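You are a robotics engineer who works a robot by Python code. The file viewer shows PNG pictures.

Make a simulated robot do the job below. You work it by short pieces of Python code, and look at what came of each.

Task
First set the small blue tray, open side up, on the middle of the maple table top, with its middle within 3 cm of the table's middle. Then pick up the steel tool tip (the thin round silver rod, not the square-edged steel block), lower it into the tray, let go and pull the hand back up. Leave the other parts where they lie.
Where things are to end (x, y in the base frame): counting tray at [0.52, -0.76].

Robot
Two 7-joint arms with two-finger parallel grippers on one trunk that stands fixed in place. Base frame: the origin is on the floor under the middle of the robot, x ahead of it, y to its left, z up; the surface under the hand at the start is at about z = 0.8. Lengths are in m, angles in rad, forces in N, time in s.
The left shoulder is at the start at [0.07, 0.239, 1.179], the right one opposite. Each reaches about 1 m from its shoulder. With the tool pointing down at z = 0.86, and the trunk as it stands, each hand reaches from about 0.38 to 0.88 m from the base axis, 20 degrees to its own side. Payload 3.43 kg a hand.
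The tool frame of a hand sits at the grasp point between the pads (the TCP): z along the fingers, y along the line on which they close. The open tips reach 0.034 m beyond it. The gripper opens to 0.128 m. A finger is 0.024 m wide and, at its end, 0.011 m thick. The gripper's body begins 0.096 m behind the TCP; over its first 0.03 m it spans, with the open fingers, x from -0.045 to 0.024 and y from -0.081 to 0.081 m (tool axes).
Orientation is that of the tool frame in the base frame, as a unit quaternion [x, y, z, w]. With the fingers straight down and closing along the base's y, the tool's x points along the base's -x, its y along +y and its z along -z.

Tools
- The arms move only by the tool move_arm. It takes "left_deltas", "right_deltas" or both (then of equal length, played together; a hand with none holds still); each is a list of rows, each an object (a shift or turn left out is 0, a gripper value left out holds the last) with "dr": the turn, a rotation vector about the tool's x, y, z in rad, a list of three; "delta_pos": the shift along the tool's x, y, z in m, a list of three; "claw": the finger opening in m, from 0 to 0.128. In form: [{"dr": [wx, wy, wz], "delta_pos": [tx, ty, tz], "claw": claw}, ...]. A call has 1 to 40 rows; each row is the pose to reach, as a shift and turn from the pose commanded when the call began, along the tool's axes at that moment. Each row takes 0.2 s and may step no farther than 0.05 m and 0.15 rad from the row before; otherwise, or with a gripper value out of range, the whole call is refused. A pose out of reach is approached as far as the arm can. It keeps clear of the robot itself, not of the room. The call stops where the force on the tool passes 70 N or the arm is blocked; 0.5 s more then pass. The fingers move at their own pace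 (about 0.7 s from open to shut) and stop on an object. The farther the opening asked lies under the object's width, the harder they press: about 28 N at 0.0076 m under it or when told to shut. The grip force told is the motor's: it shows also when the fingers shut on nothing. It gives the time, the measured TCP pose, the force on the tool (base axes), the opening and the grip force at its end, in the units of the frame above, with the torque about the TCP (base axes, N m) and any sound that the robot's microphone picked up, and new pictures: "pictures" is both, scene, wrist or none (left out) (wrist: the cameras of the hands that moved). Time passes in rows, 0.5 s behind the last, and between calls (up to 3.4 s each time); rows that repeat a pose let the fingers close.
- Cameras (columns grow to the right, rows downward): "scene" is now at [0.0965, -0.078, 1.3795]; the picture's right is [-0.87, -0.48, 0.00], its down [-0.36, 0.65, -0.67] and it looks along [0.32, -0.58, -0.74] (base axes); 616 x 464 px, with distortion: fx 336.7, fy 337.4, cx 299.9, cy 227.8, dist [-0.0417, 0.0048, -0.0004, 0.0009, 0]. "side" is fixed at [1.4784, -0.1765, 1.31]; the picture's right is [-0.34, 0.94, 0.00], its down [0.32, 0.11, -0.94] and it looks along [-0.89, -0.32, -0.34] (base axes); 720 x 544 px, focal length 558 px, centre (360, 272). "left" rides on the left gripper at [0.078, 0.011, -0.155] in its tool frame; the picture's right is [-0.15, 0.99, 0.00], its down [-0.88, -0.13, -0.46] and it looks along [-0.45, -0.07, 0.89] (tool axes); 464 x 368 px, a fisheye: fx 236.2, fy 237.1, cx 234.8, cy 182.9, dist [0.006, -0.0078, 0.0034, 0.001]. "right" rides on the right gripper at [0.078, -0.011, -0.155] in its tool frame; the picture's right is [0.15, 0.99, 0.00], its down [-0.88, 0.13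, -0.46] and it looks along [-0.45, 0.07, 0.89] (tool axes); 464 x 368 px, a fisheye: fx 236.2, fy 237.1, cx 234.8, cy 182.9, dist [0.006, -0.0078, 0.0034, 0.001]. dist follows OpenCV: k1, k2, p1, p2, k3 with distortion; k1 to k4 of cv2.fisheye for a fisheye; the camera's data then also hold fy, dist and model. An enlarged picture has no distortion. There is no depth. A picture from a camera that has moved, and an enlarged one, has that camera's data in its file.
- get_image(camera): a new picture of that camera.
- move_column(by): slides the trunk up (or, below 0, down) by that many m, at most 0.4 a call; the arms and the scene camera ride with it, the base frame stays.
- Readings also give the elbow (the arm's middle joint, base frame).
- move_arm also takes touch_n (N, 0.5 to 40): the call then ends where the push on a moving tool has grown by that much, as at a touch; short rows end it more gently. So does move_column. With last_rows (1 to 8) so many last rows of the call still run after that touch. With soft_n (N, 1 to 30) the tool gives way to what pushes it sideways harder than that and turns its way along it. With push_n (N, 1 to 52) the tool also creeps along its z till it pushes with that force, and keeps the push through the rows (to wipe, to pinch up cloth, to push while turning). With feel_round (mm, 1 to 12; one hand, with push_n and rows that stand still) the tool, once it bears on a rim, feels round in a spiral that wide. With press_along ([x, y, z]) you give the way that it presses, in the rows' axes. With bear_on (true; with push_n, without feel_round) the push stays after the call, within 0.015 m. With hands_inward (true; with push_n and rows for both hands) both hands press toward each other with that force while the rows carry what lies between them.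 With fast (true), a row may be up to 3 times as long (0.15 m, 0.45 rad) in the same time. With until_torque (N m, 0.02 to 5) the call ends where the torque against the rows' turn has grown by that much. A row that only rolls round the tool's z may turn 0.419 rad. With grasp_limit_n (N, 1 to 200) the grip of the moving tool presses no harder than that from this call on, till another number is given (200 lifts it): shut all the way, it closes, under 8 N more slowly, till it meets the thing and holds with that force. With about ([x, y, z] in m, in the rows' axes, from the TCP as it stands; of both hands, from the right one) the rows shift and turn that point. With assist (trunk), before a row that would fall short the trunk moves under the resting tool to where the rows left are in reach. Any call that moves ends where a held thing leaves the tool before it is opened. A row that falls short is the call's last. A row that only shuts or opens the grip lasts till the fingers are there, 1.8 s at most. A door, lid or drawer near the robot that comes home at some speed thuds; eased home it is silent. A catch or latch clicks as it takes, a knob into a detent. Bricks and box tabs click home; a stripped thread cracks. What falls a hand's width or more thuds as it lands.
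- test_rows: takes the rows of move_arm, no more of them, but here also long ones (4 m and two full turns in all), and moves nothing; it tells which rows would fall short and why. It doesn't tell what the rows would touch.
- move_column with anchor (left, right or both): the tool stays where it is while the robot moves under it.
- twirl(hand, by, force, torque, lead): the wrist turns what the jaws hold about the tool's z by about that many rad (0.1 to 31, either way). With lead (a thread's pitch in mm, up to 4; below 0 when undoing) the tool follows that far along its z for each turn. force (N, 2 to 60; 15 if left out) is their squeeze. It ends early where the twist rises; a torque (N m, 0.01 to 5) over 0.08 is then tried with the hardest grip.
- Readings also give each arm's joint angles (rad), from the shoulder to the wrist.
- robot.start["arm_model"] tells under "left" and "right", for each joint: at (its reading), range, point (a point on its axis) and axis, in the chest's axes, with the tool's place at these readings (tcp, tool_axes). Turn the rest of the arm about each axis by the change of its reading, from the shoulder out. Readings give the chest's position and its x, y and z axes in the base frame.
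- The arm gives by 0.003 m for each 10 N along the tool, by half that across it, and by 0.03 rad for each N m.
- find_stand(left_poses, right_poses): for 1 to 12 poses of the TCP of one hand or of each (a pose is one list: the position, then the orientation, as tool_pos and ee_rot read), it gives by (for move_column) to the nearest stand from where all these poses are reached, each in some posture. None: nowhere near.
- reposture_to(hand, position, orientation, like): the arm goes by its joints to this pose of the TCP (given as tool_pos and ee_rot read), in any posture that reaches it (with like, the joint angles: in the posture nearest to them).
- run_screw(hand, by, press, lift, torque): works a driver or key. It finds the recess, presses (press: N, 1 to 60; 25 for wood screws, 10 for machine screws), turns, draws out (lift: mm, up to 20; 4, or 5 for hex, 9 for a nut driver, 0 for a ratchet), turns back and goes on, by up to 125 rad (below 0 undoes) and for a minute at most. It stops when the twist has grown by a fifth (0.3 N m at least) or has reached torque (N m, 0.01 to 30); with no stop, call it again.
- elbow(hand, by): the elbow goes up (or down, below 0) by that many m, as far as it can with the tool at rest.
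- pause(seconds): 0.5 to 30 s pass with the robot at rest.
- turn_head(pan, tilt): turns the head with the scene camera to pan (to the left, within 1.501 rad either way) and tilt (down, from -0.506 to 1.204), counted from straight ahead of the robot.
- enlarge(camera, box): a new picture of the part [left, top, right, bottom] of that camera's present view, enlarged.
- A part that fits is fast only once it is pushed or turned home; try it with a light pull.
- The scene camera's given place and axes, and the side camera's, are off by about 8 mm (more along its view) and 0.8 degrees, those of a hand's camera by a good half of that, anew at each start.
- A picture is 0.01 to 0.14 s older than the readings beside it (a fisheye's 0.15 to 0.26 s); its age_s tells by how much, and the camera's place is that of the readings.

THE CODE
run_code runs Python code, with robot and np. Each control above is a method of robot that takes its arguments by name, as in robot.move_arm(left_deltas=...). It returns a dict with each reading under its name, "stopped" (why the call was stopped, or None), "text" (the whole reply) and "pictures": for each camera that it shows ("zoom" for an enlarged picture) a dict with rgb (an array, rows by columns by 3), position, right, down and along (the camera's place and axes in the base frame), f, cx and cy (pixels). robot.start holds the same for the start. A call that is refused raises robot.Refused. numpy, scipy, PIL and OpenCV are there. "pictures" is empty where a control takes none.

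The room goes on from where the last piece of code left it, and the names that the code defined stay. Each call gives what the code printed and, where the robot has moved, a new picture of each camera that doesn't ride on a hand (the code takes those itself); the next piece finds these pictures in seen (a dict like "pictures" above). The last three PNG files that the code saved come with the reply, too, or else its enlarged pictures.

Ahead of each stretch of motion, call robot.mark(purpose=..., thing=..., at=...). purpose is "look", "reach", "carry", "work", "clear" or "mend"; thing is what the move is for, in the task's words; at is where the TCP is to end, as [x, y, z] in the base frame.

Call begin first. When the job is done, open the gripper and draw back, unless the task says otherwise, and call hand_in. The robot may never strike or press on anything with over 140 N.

Request:
begin()

```text
The code runs in /workdir/runs/start0.
t: 0.0
left_tool_pos: [0.5902, -0.0415, 1.0811]
left_ee_rot: [0.0, 1.0, 0.0, 0.001]
left_force: [1.0, 1.1, 1.0]
left_moment: [-0.01, 0.01, 0.0]
left_grip_width: 0.128
left_gripper_force: 0.0
left_joint angles: [1.707, 0.161, -1.379, 1.52, -1.449, 1.787, -1.756]
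left_elbow: [0.4952, 0.2753, 1.2432]
right_tool_pos: [0.4326, -0.5653, 1.1201]
right_ee_rot: [0.0, 1.0, 0.0, -0.001]
right_force: [0.2, -0.5, 1.2]
right_moment: [0.01, 0.02, -0.02]
right_grip_width: 0.1278
right_gripper_force: 0.0
right_joint angles: [0.031, 1.962, 0.093, 1.861, 1.979, -1.573, 0.302]
right_elbow: [0.097, -0.6366, 1.3447]
trunk travel left (down, up): [-0.659, 0.281]
chest position: [0.0045, -0.003, 1.1787]
chest axes: [[1.0, 0.0, -0.0035], [0.0, 1.0, 0.0021], [0.0035, -0.0021, 1.0]]
head pan, tilt: [-1.065, 0.836]
at 0 s; pictures: scene, side
```

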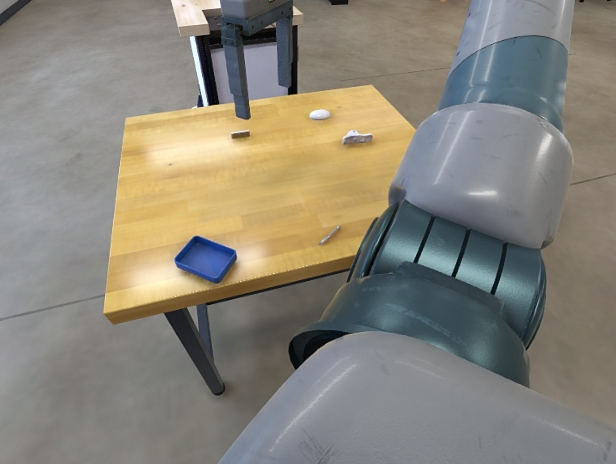

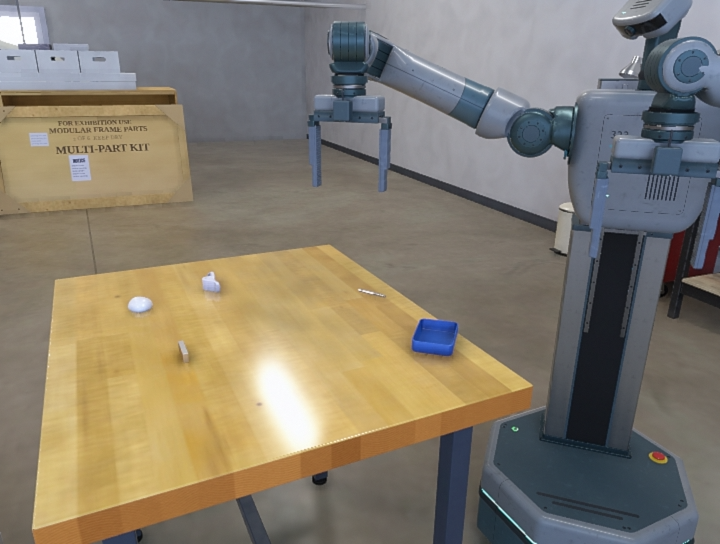

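```python
from PIL import Image
import cv2
print(robot.start.keys())
for k,v in robot.start['pictures'].items():
    print(k,{a:b for a,b in v.items() if a!='rgb'})
P0=robot.start['pictures']
z1=robot.enlarge(camera='scene',box=[160,215,260,295])
z2=robot.enlarge(camera='side',box=[385,300,485,375])
z3=robot.enlarge(camera='scene',box=[290,205,370,265])
for z in (z1,z2,z3): print({a:b for a,b in z['pictures']['zoom'].items() if a!='rgb'}, z['pictures']['zoom']['rgb'].shape)
print(robot.start['arm_model'])
```

```text
dict_keys(['stopped', 'text', 't', 'left_tool_pos', 'left_ee_rot', 'left_force', 'left_moment', 'left_grip_width', 'left_gripper_force', 'left_joint angles', 'left_elbow', 'right_tool_pos', 'right_ee_rot', 'right_force', 'right_moment', 'right_grip_width', 'right_gripper_force', 'right_joint angles', 'right_elbow', 'trunk travel left (down, up)', 'chest position', 'chest axes', 'head pan, tilt', 'pictures', 'arm_model'])
scene {'position': array([ 0.0965, -0.078 ,  1.3795]), 'right': array([-0.8745, -0.485 ,  0.002 ]), 'down': array([-0.3623,  0.6505, -0.6675]), 'along': array([ 0.3224, -0.5845, -0.7446]), 'f': 336.7, 'cx': 299.9, 'cy': 227.8, 'fy': 337.4, 'dist': array([-0.0417,  0.0048, -0.0004,  0.0009,  0.    ]), 'model': 'radial', 'age_s': 0.026}
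right {'position': array([ 0.3544, -0.5757,  1.2767]), 'right': array([-0.1452,  0.9894,  0.0021]), 'down': array([0.881 , 0.1284, 0.4555]), 'along': array([ 0.4504,  0.068 , -0.8903]), 'f': 236.2, 'cx': 234.8, 'cy': 182.9, 'fy': 237.1, 'dist': array([ 0.006 , -0.0078,  0.0034,  0.001 ]), 'model': 'fisheye', 'age_s': 0.189}
left {'position': array([ 0.5124, -0.0302,  1.2352]), 'right': array([ 1.474e-01,  9.891e-01, -3.000e-04]), 'down': array([ 0.88  , -0.131 ,  0.4566]), 'along': array([ 0.4515, -0.0676, -0.8896]), 'f': 236.2, 'cx': 234.8, 'cy': 182.9, 'fy': 237.1, 'dist': array([ 0.006 , -0.0078,  0.0034,  0.001 ]), 'model': 'fisheye', 'age_s': 0.187}
side {'position': array([ 1.4784, -0.1765,  1.31  ]), 'right': array([-0.3372,  0.9414,  0.    ]), 'down': array([ 0.3181,  0.1139, -0.9412]), 'along': array([-0.8861, -0.3173, -0.3379]), 'f': 558.0, 'cx': 360.0, 'cy': 272.0, 'age_s': 0.091}
{'position': array([ 0.0965, -0.078 ,  1.3795]), 'right': array([-0.8745, -0.485 ,  0.002 ]), 'down': array([-0.3623,  0.6505, -0.6675]), 'along': array([ 0.3224, -0.5845, -0.7446]), 'f': 1929.1, 'cx': 827.2, 'cy': 73.7, 'age_s': 0.026} (462, 616, 3)
{'position': array([ 1.4784, -0.1765,  1.31  ]), 'right': array([-0.3372,  0.9414,  0.    ]), 'down': array([ 0.3181,  0.1139, -0.9412]), 'along': array([-0.8861, -0.3173, -0.3379]), 'f': 4017.6, 'cx': -180.0, 'cy': -199.6, 'age_s': 0.091} (544, 720, 3)
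{'position': array([ 0.0965, -0.078 ,  1.3795]), 'right': array([-0.8745, -0.485 ,  0.002 ]), 'down': array([-0.3623,  0.6505, -0.6675]), 'along': array([ 0.3224, -0.5845, -0.7446]), 'f': 2588.9, 'cx': 76.2, 'cy': 175.4, 'age_s': 0.026} (462, 616, 3)
{'left': {'at': [1.70606, 0.16109, -1.37846, 1.52105, -1.4488, 1.78739, -1.75598], 'range': [[-1.15192, 2.96706], [-0.40143, 2.56563], [-2.56563, 2.56563], [0.03491, 2.51327], [-2.86234, 2.86234], [-2.00713, 2.00713], [-3.00197, 3.00197]], 'point': [[0.0659, 0.1658, 0.0002], [0.0659, 0.2419, 0.0001], [0.1915, 0.2626, 0.0176], [0.4889, 0.2792, 0.0654], [0.5398, 0.1827, 0.0931], [0.5805, -0.0368, 0.1434], [0.5809, -0.037, 0.0884]], 'axis': [[0.0, -1.0, 0.0021], [-0.1383, 0.0021, 0.9904], [-0.9776, -0.1608, -0.1362], [0.1661, -0.1907, -0.9675], [-0.178, 0.9592, -0.2196], [0.9829, 0.184, 0.0067], [-0.0074, 0.0036, 1.0]], 'slides': [False, False, False, False, False, False, False], 'tcp': [0.5823, -0.0377, -0.0926], 'tool_axes': [[-1.0, 0.0002, -0.0074], [0.0002, 1.0, -0.0036], [0.0074, -0.0036, -1.0]]}, 'right': {'at': [0.03124, 1.96158, 0.09338, 1.86087, 1.97851, -1.57202, 0.30264], 'range': [[-1.15192, 2.96706], [-0.40143, 2.56563], [-2.56563, 2.56563], [0.03491, 2.51327], [-2.86234, 2.86234], [-2.00713, 2.00713], [-3.00197, 3.00197]], 'point': [[0.0659, -0.1608, 0.0009], [0.0659, -0.2369, 0.0011], [0.0642, -0.3557, 0.0503], [0.0926, -0.6315, 0.1689], [0.2043, -0.6279, 0.1827], [0.4227, -0.5596, 0.184], [0.4231, -0.5598, 0.1291]], 'axis': [[0.0, -1.0, 0.0021], [-0.9994, -0.0001, -0.0346], [-0.0132, -0.9238, 0.3826], [-0.125, 0.3812, 0.916], [0.9544, 0.2985, 0.006], [0.2985, -0.9544, 0.005], [0.006, -0.0033, -1.0]], 'slides': [False, False, False, False, False, False, False], 'tcp': [0.4241, -0.5604, -0.0519], 'tool_axes': [[-1.0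, -0.0006, -0.006], [-0.0005, 1.0, -0.0033], [0.006, -0.0033, -1.0]]}}
at 0 s; pictures: 002_zoom.png, 003_zoom.png, 004_zoom.png
```

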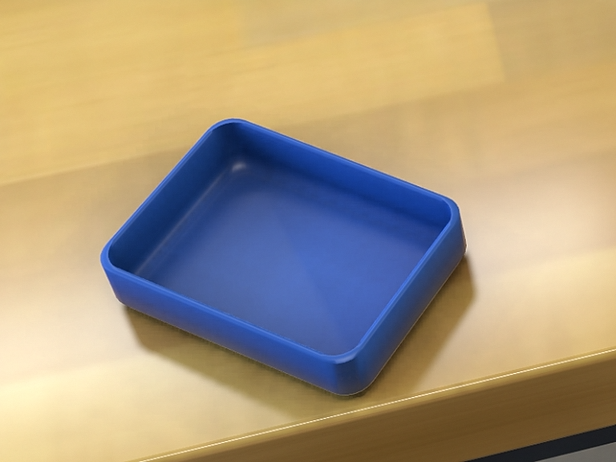

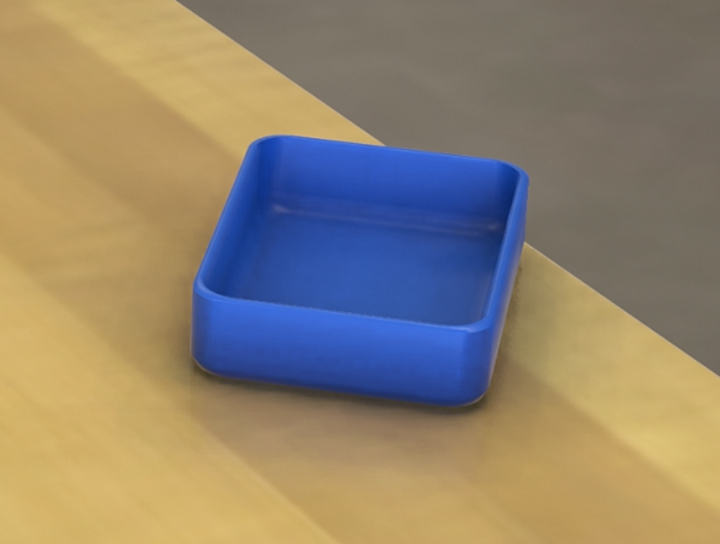

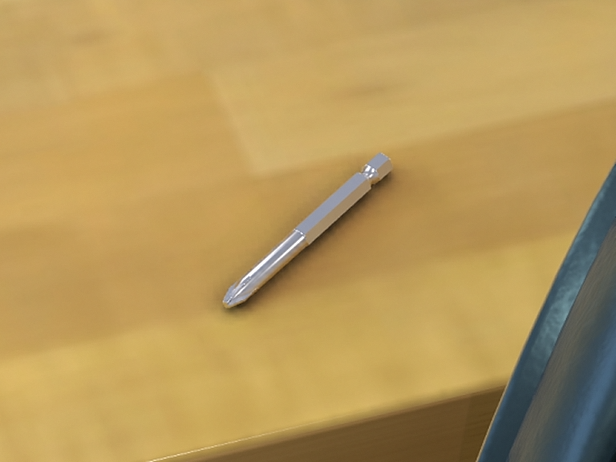

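```python
Z1,Z2,Z3=[z['pictures']['zoom'] for z in (z1,z2,z3)]
def save(p,name,s=2):
    im=Image.fromarray(np.asarray(p['rgb']).astype('uint8')); im=im.resize((im.width*s,im.height*s),Image.LANCZOS); im.save(name)
save(P0['right'],'r.png'); save(P0['scene'],'s.png'); save(P0['side'],'d.png')
```

```text
at 0 s; pictures: r.png, s.png, d.png
```

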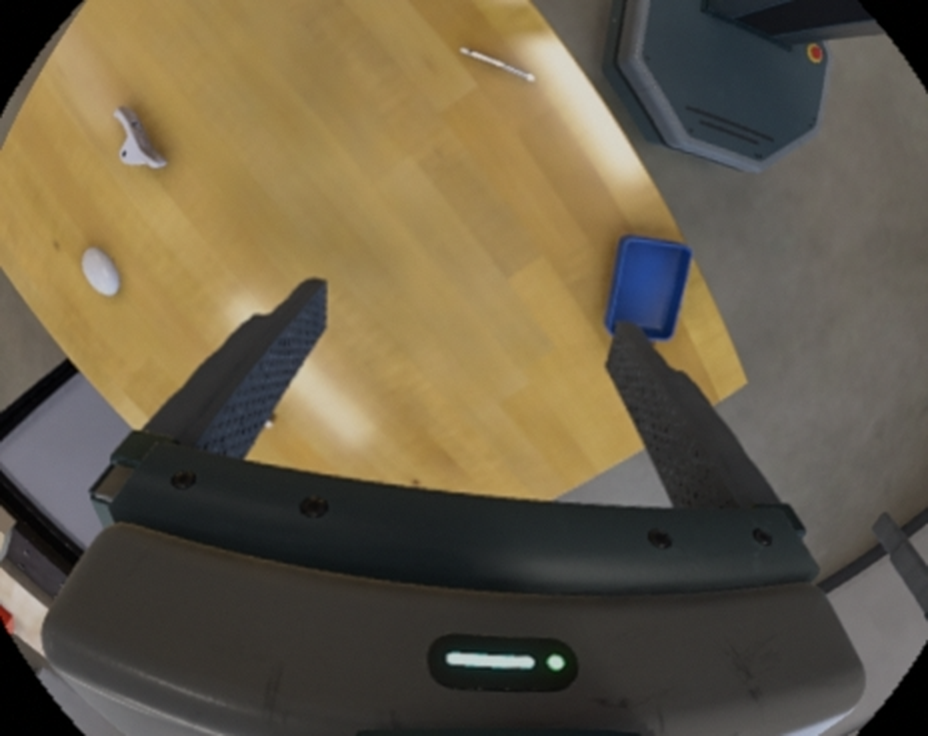

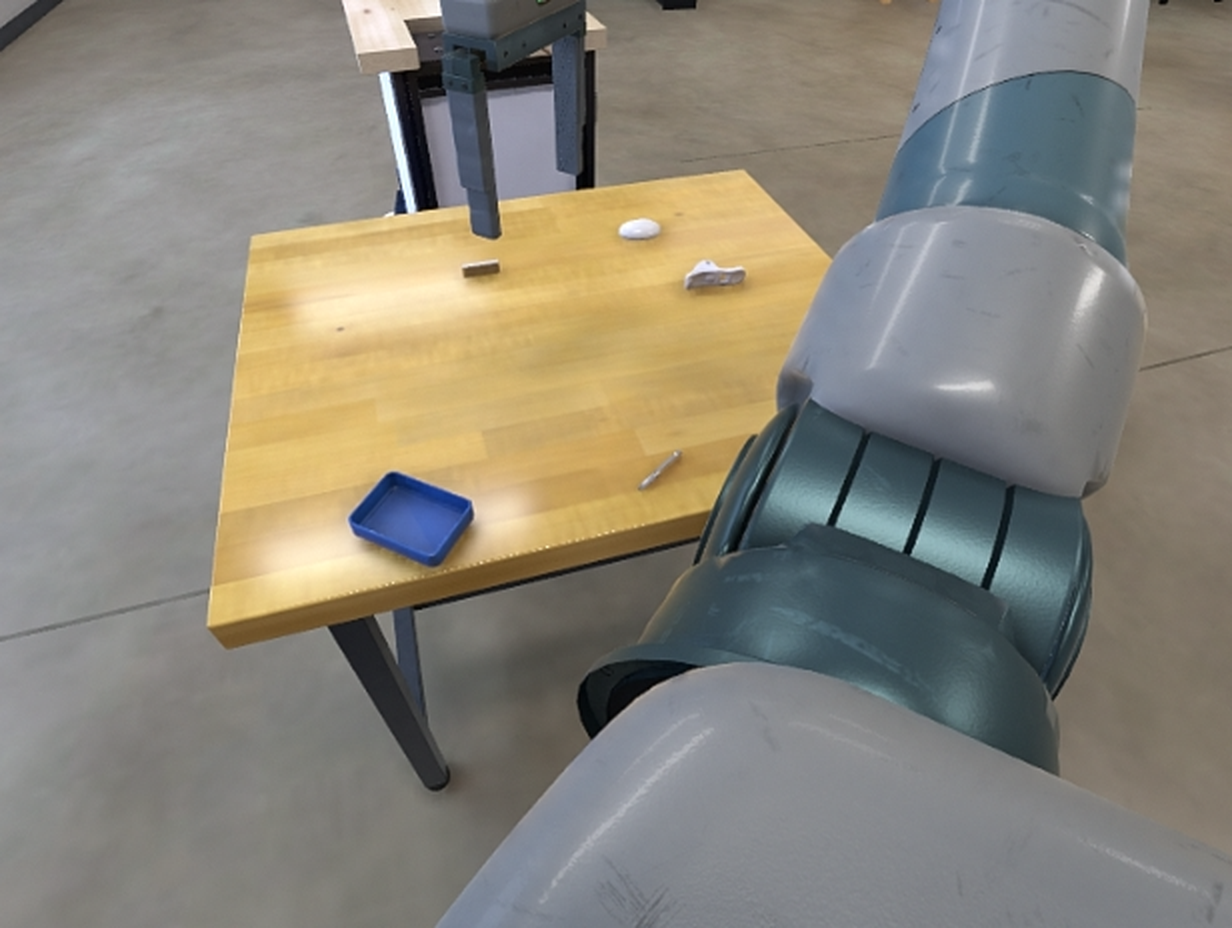

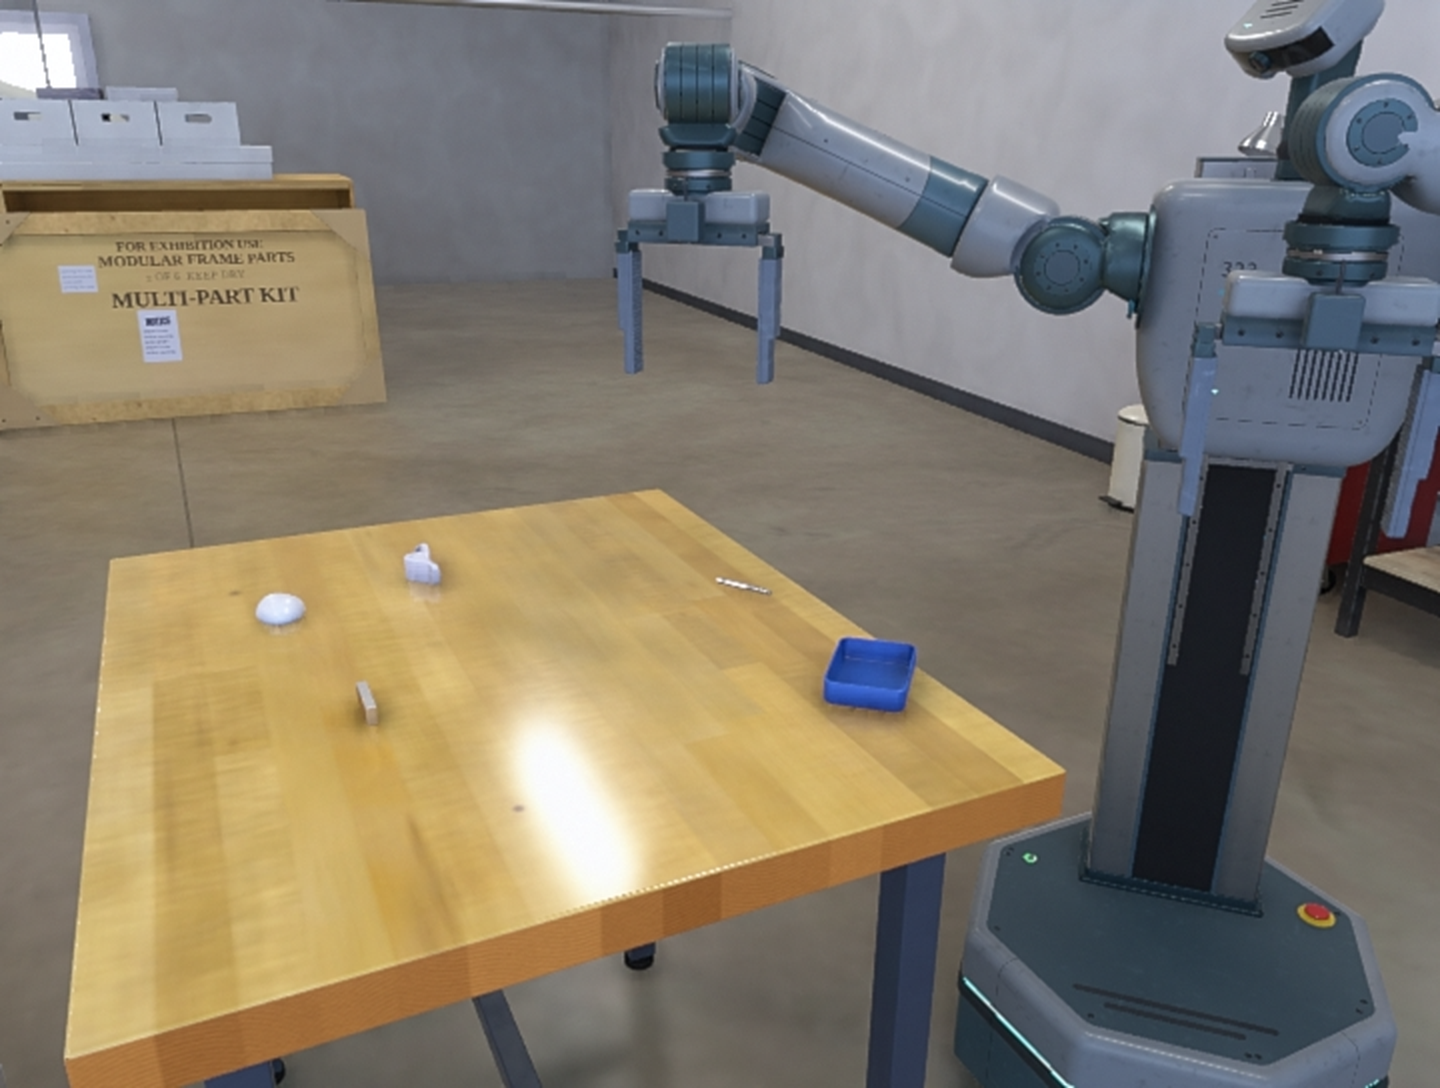

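```python
from scipy.spatial.transform import Rotation as Rot
def ray(p,u,v):
    K=np.array([[p['f'],0,p['cx']],[0,p.get('fy',p['f']),p['cy']],[0,0,1.]])
    pt=np.array([[[u,v]]],float)
    if p.get('model')=='fisheye': x,y=cv2.fisheye.undistortPoints(pt,K,np.array(p['dist'],float))[0,0]
    elif p.get('dist') is not None: x,y=cv2.undistortPoints(pt,K,np.array(p['dist'],float))[0,0]
    else: x,y=(u-p['cx'])/p['f'],(v-p['cy'])/p['f']
    d=x*np.array(p['right'])+y*np.array(p['down'])+np.array(p['along'])
    return np.array(p['position']),d/np.linalg.norm(d)
def proj(p,X):
    X=np.atleast_2d(X)-np.array(p['position']); c=np.stack([X@np.array(p[k]) for k in('right','down','along')],1)
    K=np.array([[p['f'],0,p['cx']],[0,p.get('fy',p['f']),p['cy']],[0,0,1.]])
    if p.get('model')=='fisheye': return cv2.fisheye.projectPoints(c[None],np.zeros(3),np.zeros(3),K,np.array(p['dist'],float))[0].reshape(-1,2)
    return cv2.projectPoints(c,np.zeros(3),np.zeros(3),K,np.array(p['dist'],float) if p.get('dist') is not None else None)[0].reshape(-1,2)
def onz(p,u,v,z):
    o,d=ray(p,u,v); return o+d*(z-o[2])/d[2]
def tri(obs):
    A=np.zeros((3,3));b=np.zeros(3);R=[ray(*o) for o in obs]
    for o,d in R:
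        M=np.eye(3)-np.outer(d,d);A+=M;b+=M@o
    X=np.linalg.solve(A,b)
    return X.round(4),[round(float(np.linalg.norm(np.cross(X-o,d))),4) for o,d in R]
S,D,Rr=P0['scene'],P0['side'],P0['right']
print('corner near',tri([(S,104,313.5),(D,532.5,385.5),(Rr,373,191)]))
print('corner2',tri([(S,125.5,118),(D,32.5,528)]))
print('corner3',tri([(S,372,85),(D,55,280)]))
print('rod tip',tri([(Z3,226,303),(D,385.5,296.5),(Rr,267,39)]))
print('rod end',tri([(Z3,386,160),(D,358,289.5),(Rr,230,24.5)]))
print('egg',tri([(S,320,114.5),(D,140,304),(Rr,50.5,135.5)]))
for z in (.79,.8,.81):
    print(z)
    C=np.array([onz(D,*uv,z) for uv in[(532.5,385.5),(32.5,528),(55,280),(329,244.5)]]);print(C.round(3),C.mean(0))
    C=np.array([onz(S,*uv,z) for uv in[(104,313.5),(125.5,118),(372,85)]]);print(C.round(3),(C[0]+C[2])/2)
print('tray rim')
print(tri([(Z1,229,120),(Z2,196,291)]))
print(tri([(Z1,102,259),(Z2,486,327)]))
print(tri([(Z1,345,362),(Z2,524,168),(Rr,344.5,123.5)]))
print(tri([(Z1,457,205),(Z2,258,138),(Rr,311.5,118.5)]))
```

```text
corner near (array([ 0.5727, -0.1699,  0.7914]), [0.0098, 0.0096, 0.0018])
corner2 (array([ 1.1215, -0.705 ,  0.7935]), [0.0137, 0.0137])
corner3 (array([ 0.4774, -1.3602,  0.7899]), [0.0176, 0.0176])
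rod tip (array([ 0.2853, -0.526 ,  0.7967]), [0.0108, 0.0128, 0.0062])
rod end (array([ 0.2681, -0.6015,  0.7968]), [0.0117, 0.0143, 0.007])
egg (array([ 0.5387, -1.037 ,  0.7965]), [0.014, 0.0167, 0.0083])
0.79
[[ 0.569 -0.18   0.79 ]
 [ 1.112 -0.729  0.79 ]
 [ 0.447 -1.405  0.79 ]
 [-0.097 -0.846  0.79 ]] [ 0.50775788 -0.78982091  0.79      ]
[[ 0.576 -0.161  0.79 ]
 [ 1.11  -0.689  0.79 ]
 [ 0.467 -1.319  0.79 ]] [ 0.52126026 -0.73972752  0.79      ]
0.8
[[ 0.587 -0.179  0.8  ]
 [ 1.119 -0.718  0.8  ]
 [ 0.466 -1.381  0.8  ]
 [-0.066 -0.833  0.8  ]] [ 0.52642407 -0.77802628  0.8       ]
[[ 0.568 -0.159  0.8  ]
 [ 1.093 -0.679  0.8  ]
 [ 0.46  -1.298  0.8  ]] [ 0.51405483 -0.72850229  0.8       ]
0.81
[[ 0.604 -0.179  0.81 ]
 [ 1.126 -0.708  0.81 ]
 [ 0.486 -1.358  0.81 ]
 [-0.036 -0.82   0.81 ]] [ 0.54509027 -0.76623164  0.81      ]
[[ 0.56  -0.158  0.81 ]
 [ 1.076 -0.668  0.81 ]
 [ 0.454 -1.277  0.81 ]] [ 0.50684939 -0.71727705  0.81      ]
tray rim
(array([ 0.532 , -0.3991,  0.8173]), [0.0105, 0.0105])
(array([ 0.5258, -0.3231,  0.8185]), [0.0089, 0.0089])
(array([ 0.4182, -0.3315,  0.8171]), [0.0098, 0.0095, 0.0038])
(array([ 0.4252, -0.4077,  0.8167]), [0.011, 0.0104, 0.0051])
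at 0 s; pictures: none, as the robot has not moved
```

```python
def zoom(cam,box):
    return robot.enlarge(camera=cam,box=box)['pictures']['zoom']
save(P0['left'],'l.png')
ZR1=zoom('right',[280,105,370,180]); save(ZR1,'zr1.png')
ZR2=zoom('right',[210,5,290,65]); save(ZR2,'zr2.png')
print(ZR1['rgb'].shape,{a:b for a,b in ZR1.items() if a!='rgb'})
```

```text
(464, 464, 3) {'position': array([ 0.3544, -0.5757,  1.2767]), 'right': array([-0.1452,  0.9894,  0.0021]), 'down': array([0.881 , 0.1284, 0.4555]), 'along': array([ 0.4504,  0.068 , -0.8903]), 'f': 970.4, 'cx': -188.1, 'cy': 425.0, 'age_s': 0.189}
at 0 s; pictures: l.png, zr1.png, zr2.png
```

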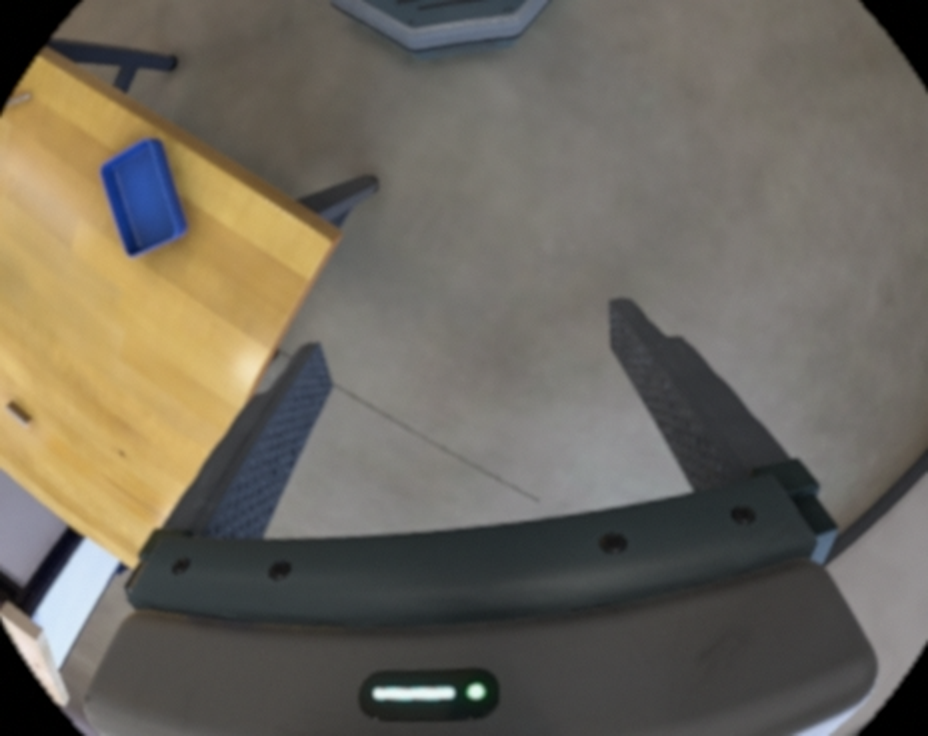

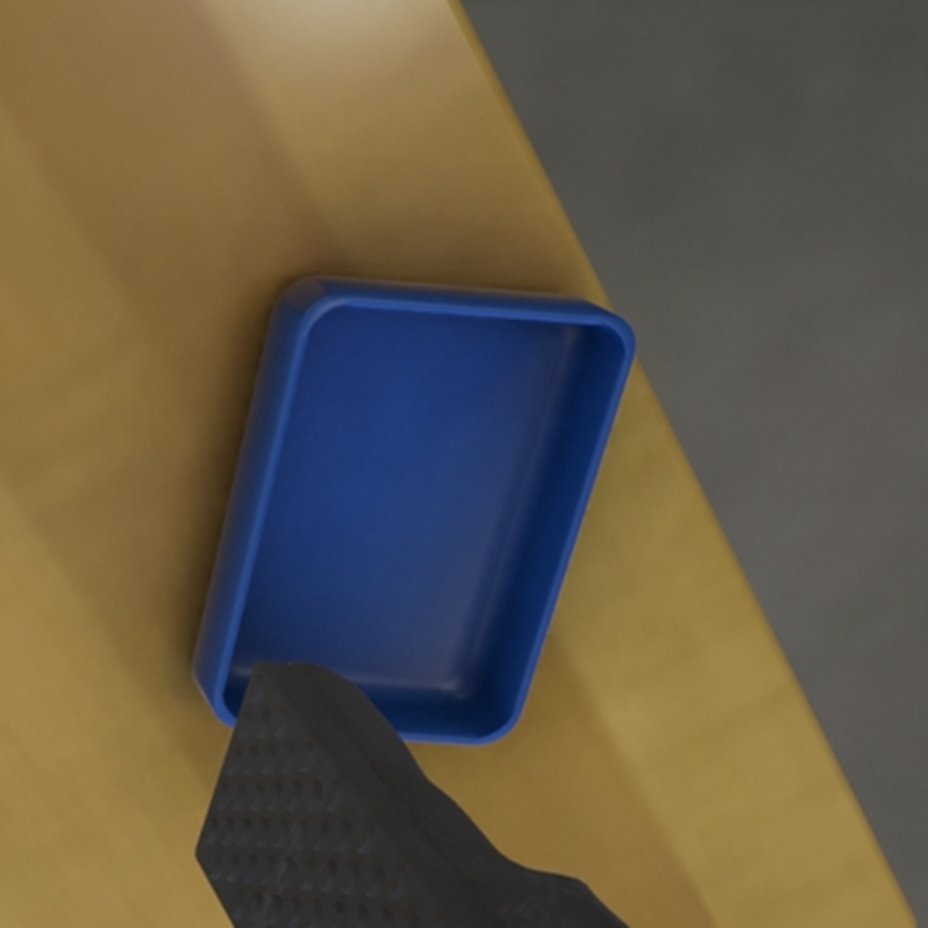

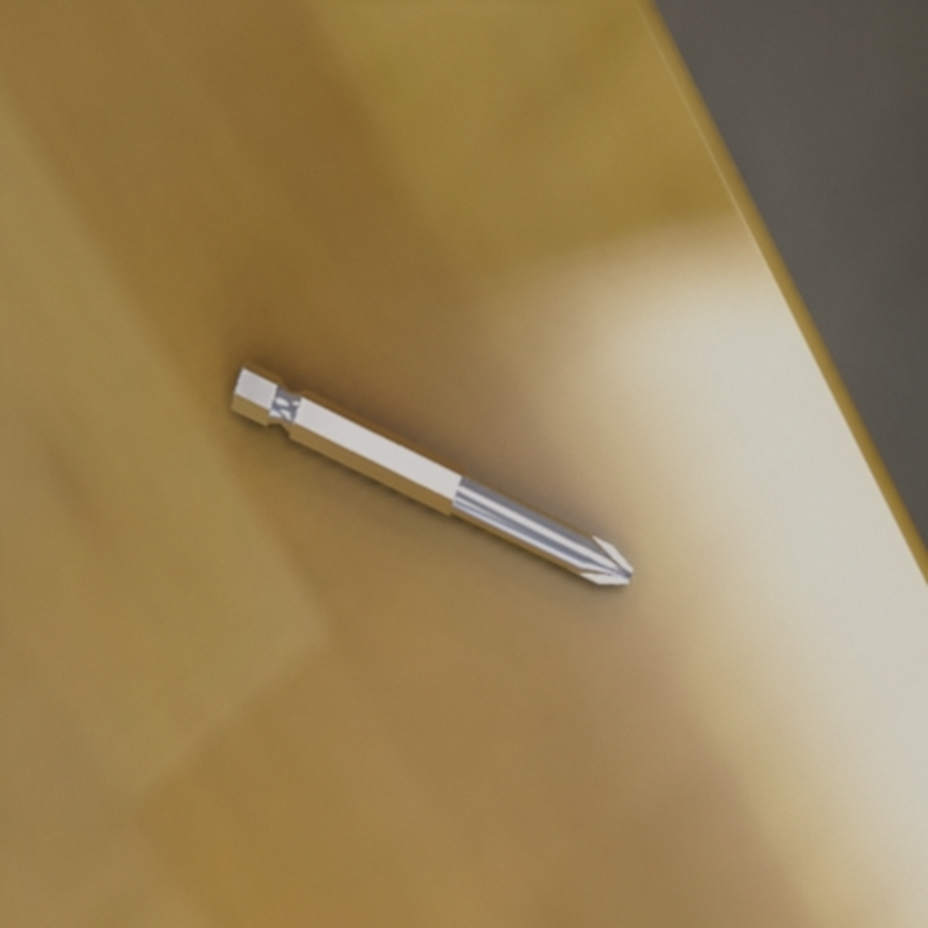

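```python
def tips(r,h,w=None):
    R=Rot.from_quat(r[h+'_ee_rot']);p=np.array(r[h+'_tool_pos']); w=r[h+'_grip_width'] if w is None else w
    return np.array([p+R.apply([sx*.012,sy*(w/2+t),.034]) for sy in(-1,1) for t in (0,.011) for sx in(-1,1)])
def draw(p,X,name,s=2):
    im=cv2.resize(np.asarray(p['rgb']).astype('uint8'),None,fx=s,fy=s,interpolation=cv2.INTER_CUBIC)
    for i,(u,v) in enumerate(proj(p,X)):
        if abs(u)<5000 and abs(v)<5000:
            cv2.circle(im,(int(round(u*s)),int(round(v*s))),2,(255,0,0),-1)
    Image.fromarray(im).save(name)
ZF1=zoom('scene',[215,60,315,135]); draw(ZF1,tips(robot.start,'right'),'a.png')
ZF2=zoom('side',[295,140,405,220]); draw(ZF2,tips(robot.start,'right'),'b.png')
draw(Rr,tips(robot.start,'right'),'c.png',3)
print(proj(ZF1,tips(robot.start,'right'))*2,proj(ZF2,tips(robot.start,'right'))*2,proj(Rr,tips(robot.start,'right'))*3)
```

```text
[[809.60861099 249.11972791]
 [938.72317386 281.96183688]
 [844.69958762 222.60187373]
 [972.95866304 254.80349698]
 [344.7075159  600.44022762]
 [484.39534107 642.37116662]
 [299.01449097 634.96992979]
 [439.66503125 677.85484121]] [[ 352.06565622  656.75674488]
 [ 412.3411194   628.31284599]
 [ 287.17648024  652.06626141]
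 [ 348.45915626  623.79384901]
 [1136.28549667  713.44370603]
 [1183.81984443  682.88709291]
 [1206.50871998  718.5197586 ]
 [1252.85098225  687.77034146]] [[484.26055591 501.14991988]
 [486.07492374 425.3781823 ]
 [450.19259737 496.85944544]
 [450.51558016 421.55932072]
 [897.0834742  555.52219547]
 [917.3100734  484.74529152]
 [929.15973673 559.93044754]
 [950.40924633 490.30209489]]
at 0 s; pictures: a.png, b.png, c.png
```

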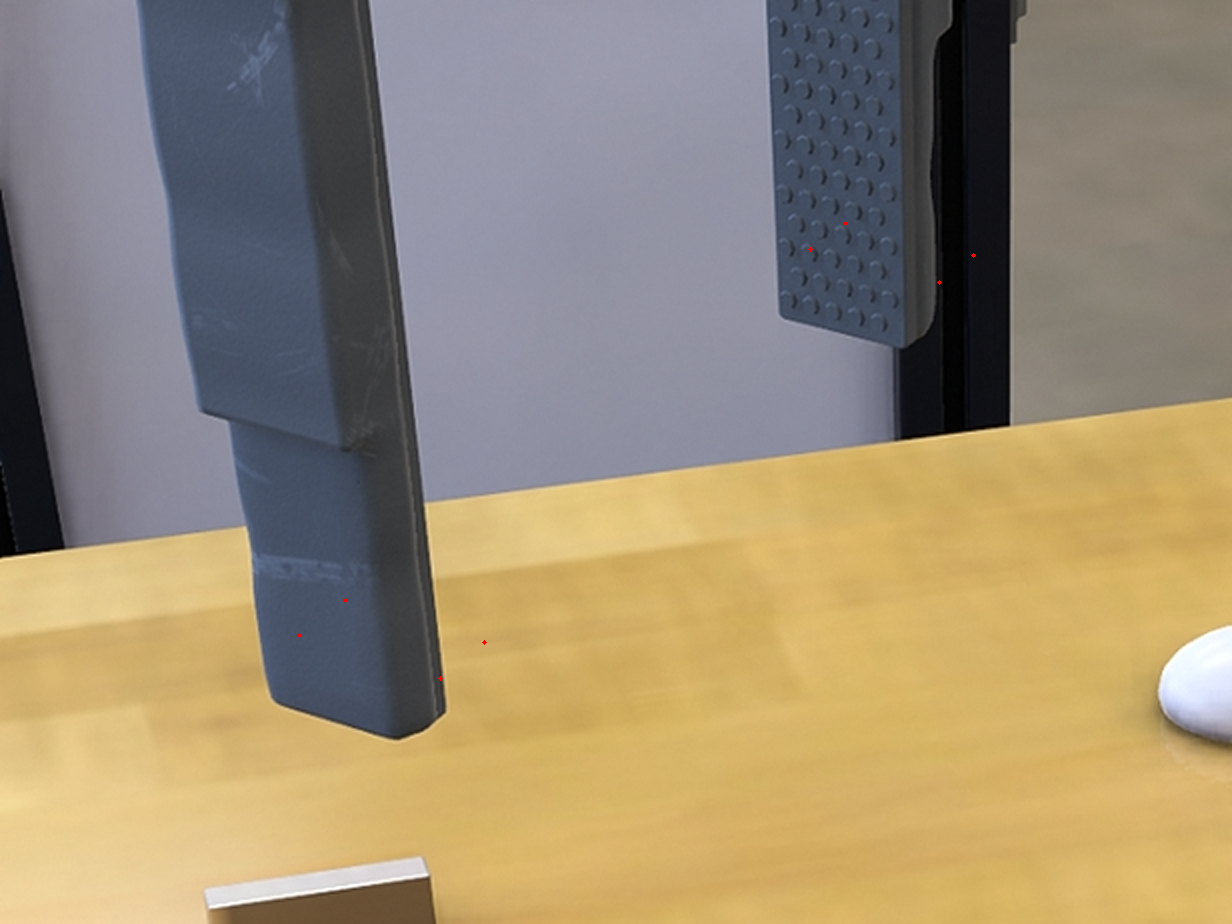

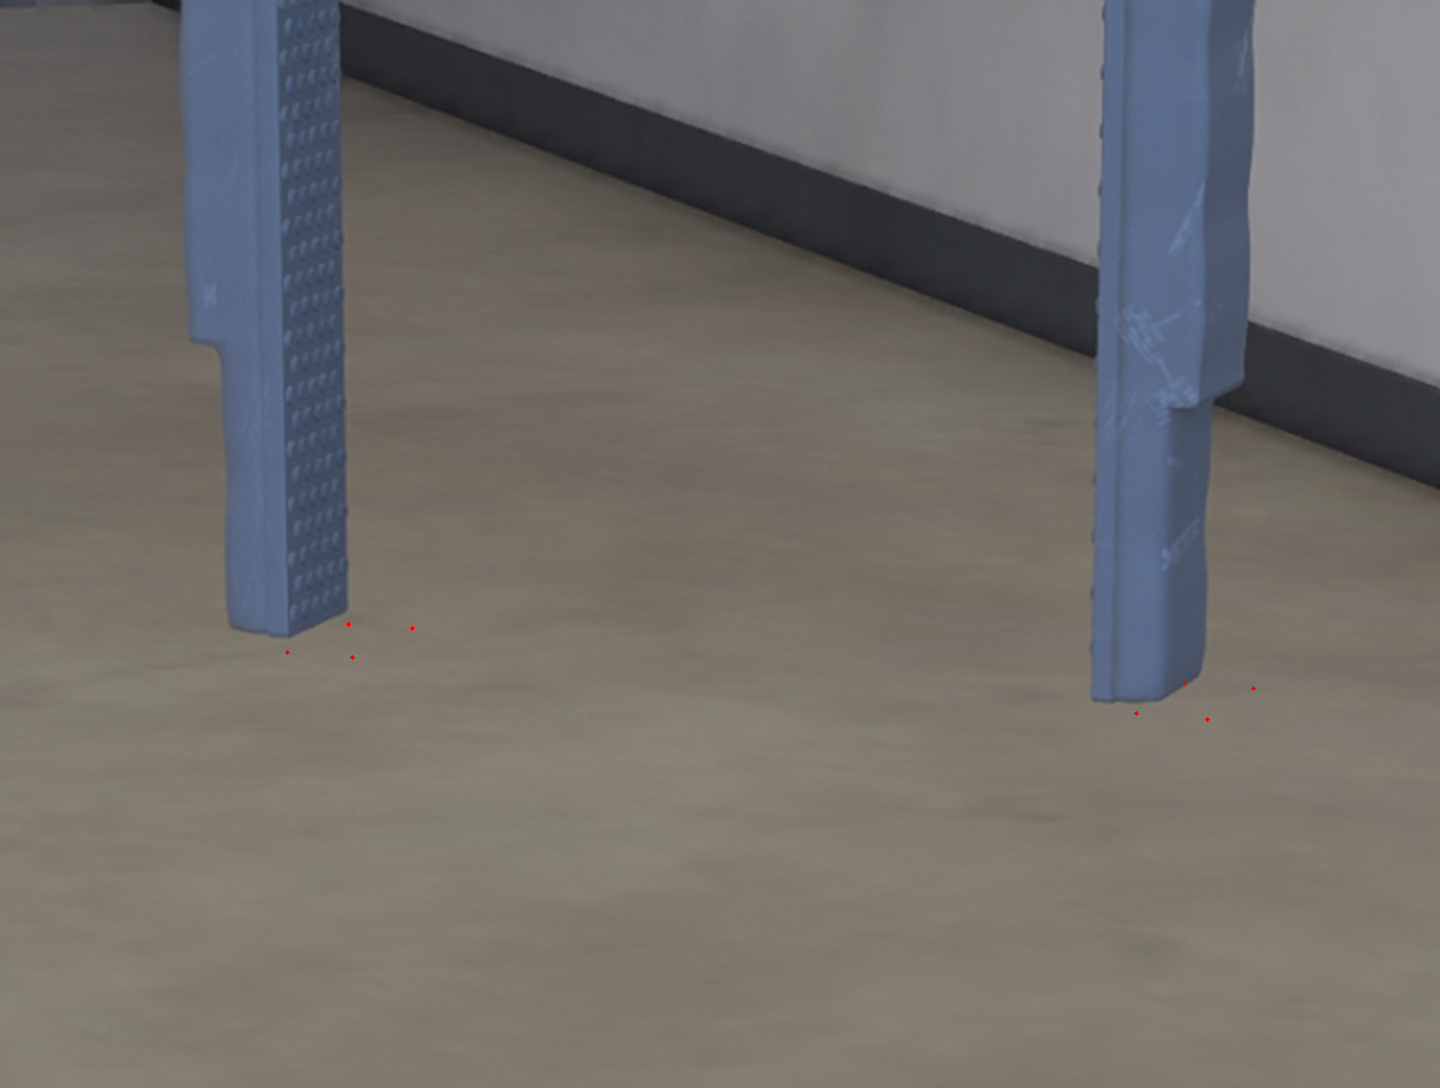

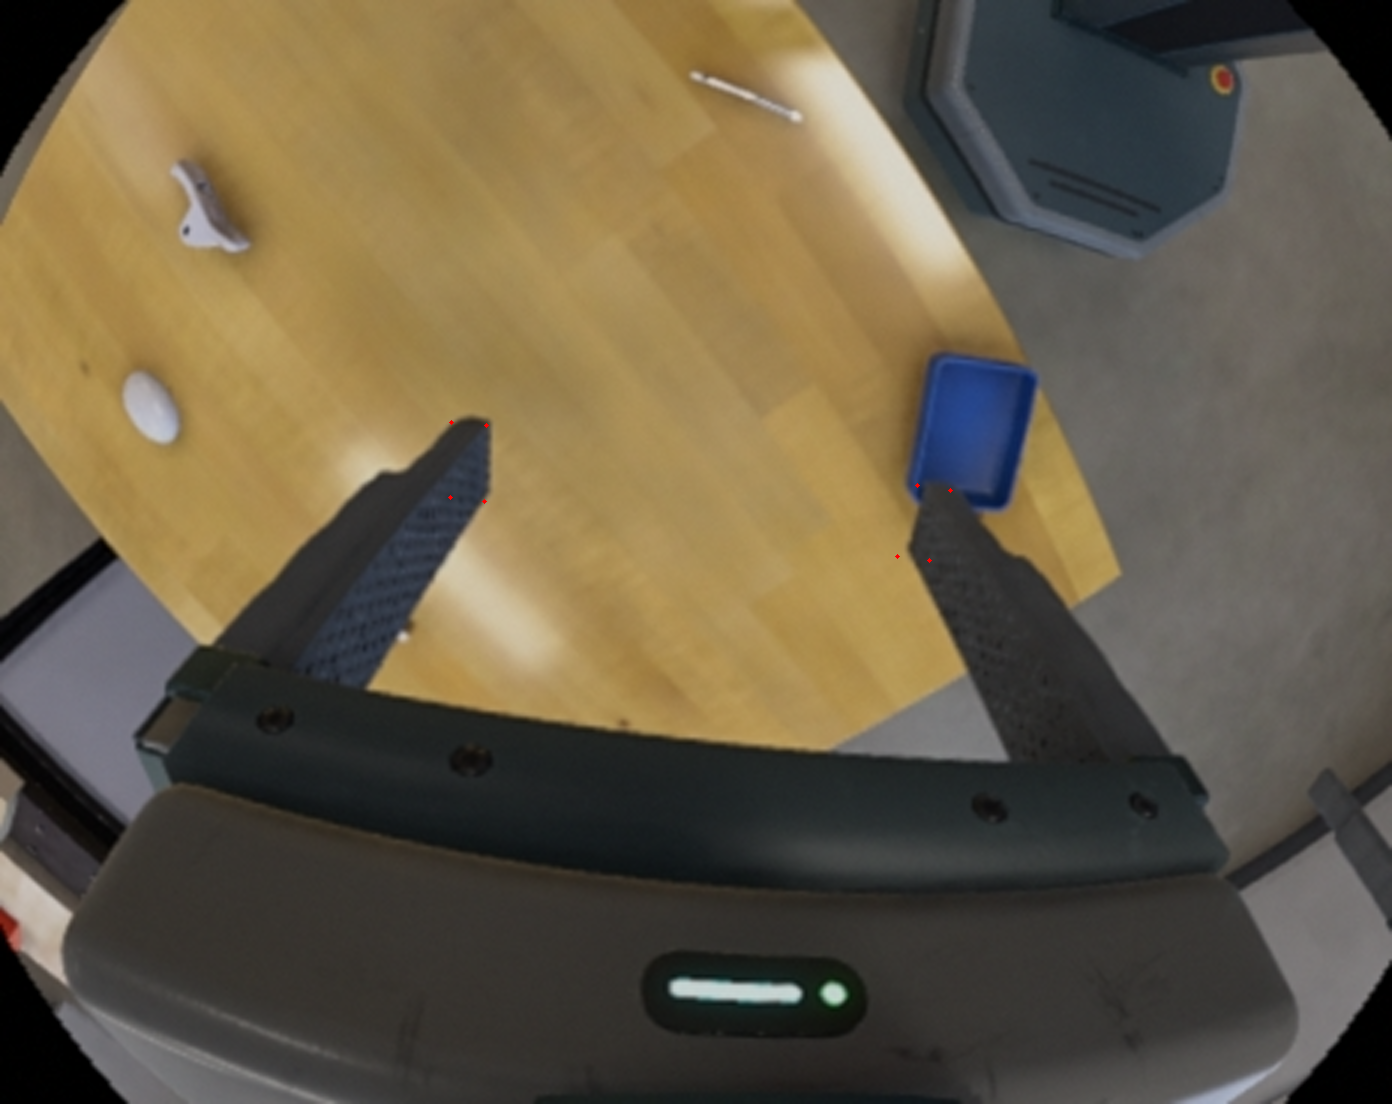

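```python
def sheet(ps,name,cols=2):
    ims=[np.asarray(p['rgb']).astype('uint8') for p in ps]
    H,W=560,730
    out=np.zeros((H*((len(ims)+cols-1)//cols),W*cols,3),'uint8')
    for i,im in enumerate(ims): out[(i//cols)*H:(i//cols)*H+im.shape[0],(i%cols)*W:(i%cols)*W+im.shape[1]]=im
    Image.fromarray(out).save(name)
def zc(cam,u,v,w=50,h=38):
    H,W=P0[cam]['rgb'].shape[:2]
    l=int(min(max(u-w,0),W-2*w));t=int(min(max(v-h,0),H-2*h))
    return zoom(cam,[l,t,l+2*w,t+2*h])
A=[zc('side',532,385),zc('side',32,528),zc('side',55,280),zc('side',329,244)]
B=[zc('scene',104,313),zc('scene',125,118),zc('scene',372,85),zc('side',648,255,70,52)]
C=[zc('right',160,152,36,36),zc('right',308,172,36,36),zc('right',373,191,36,36),zc('left',171,117,36,36)]
sheet(A,'A.png');sheet(B,'B.png');sheet(C,'C.png')
```

```text
at 0 s; pictures: A.png, B.png, C.png
```

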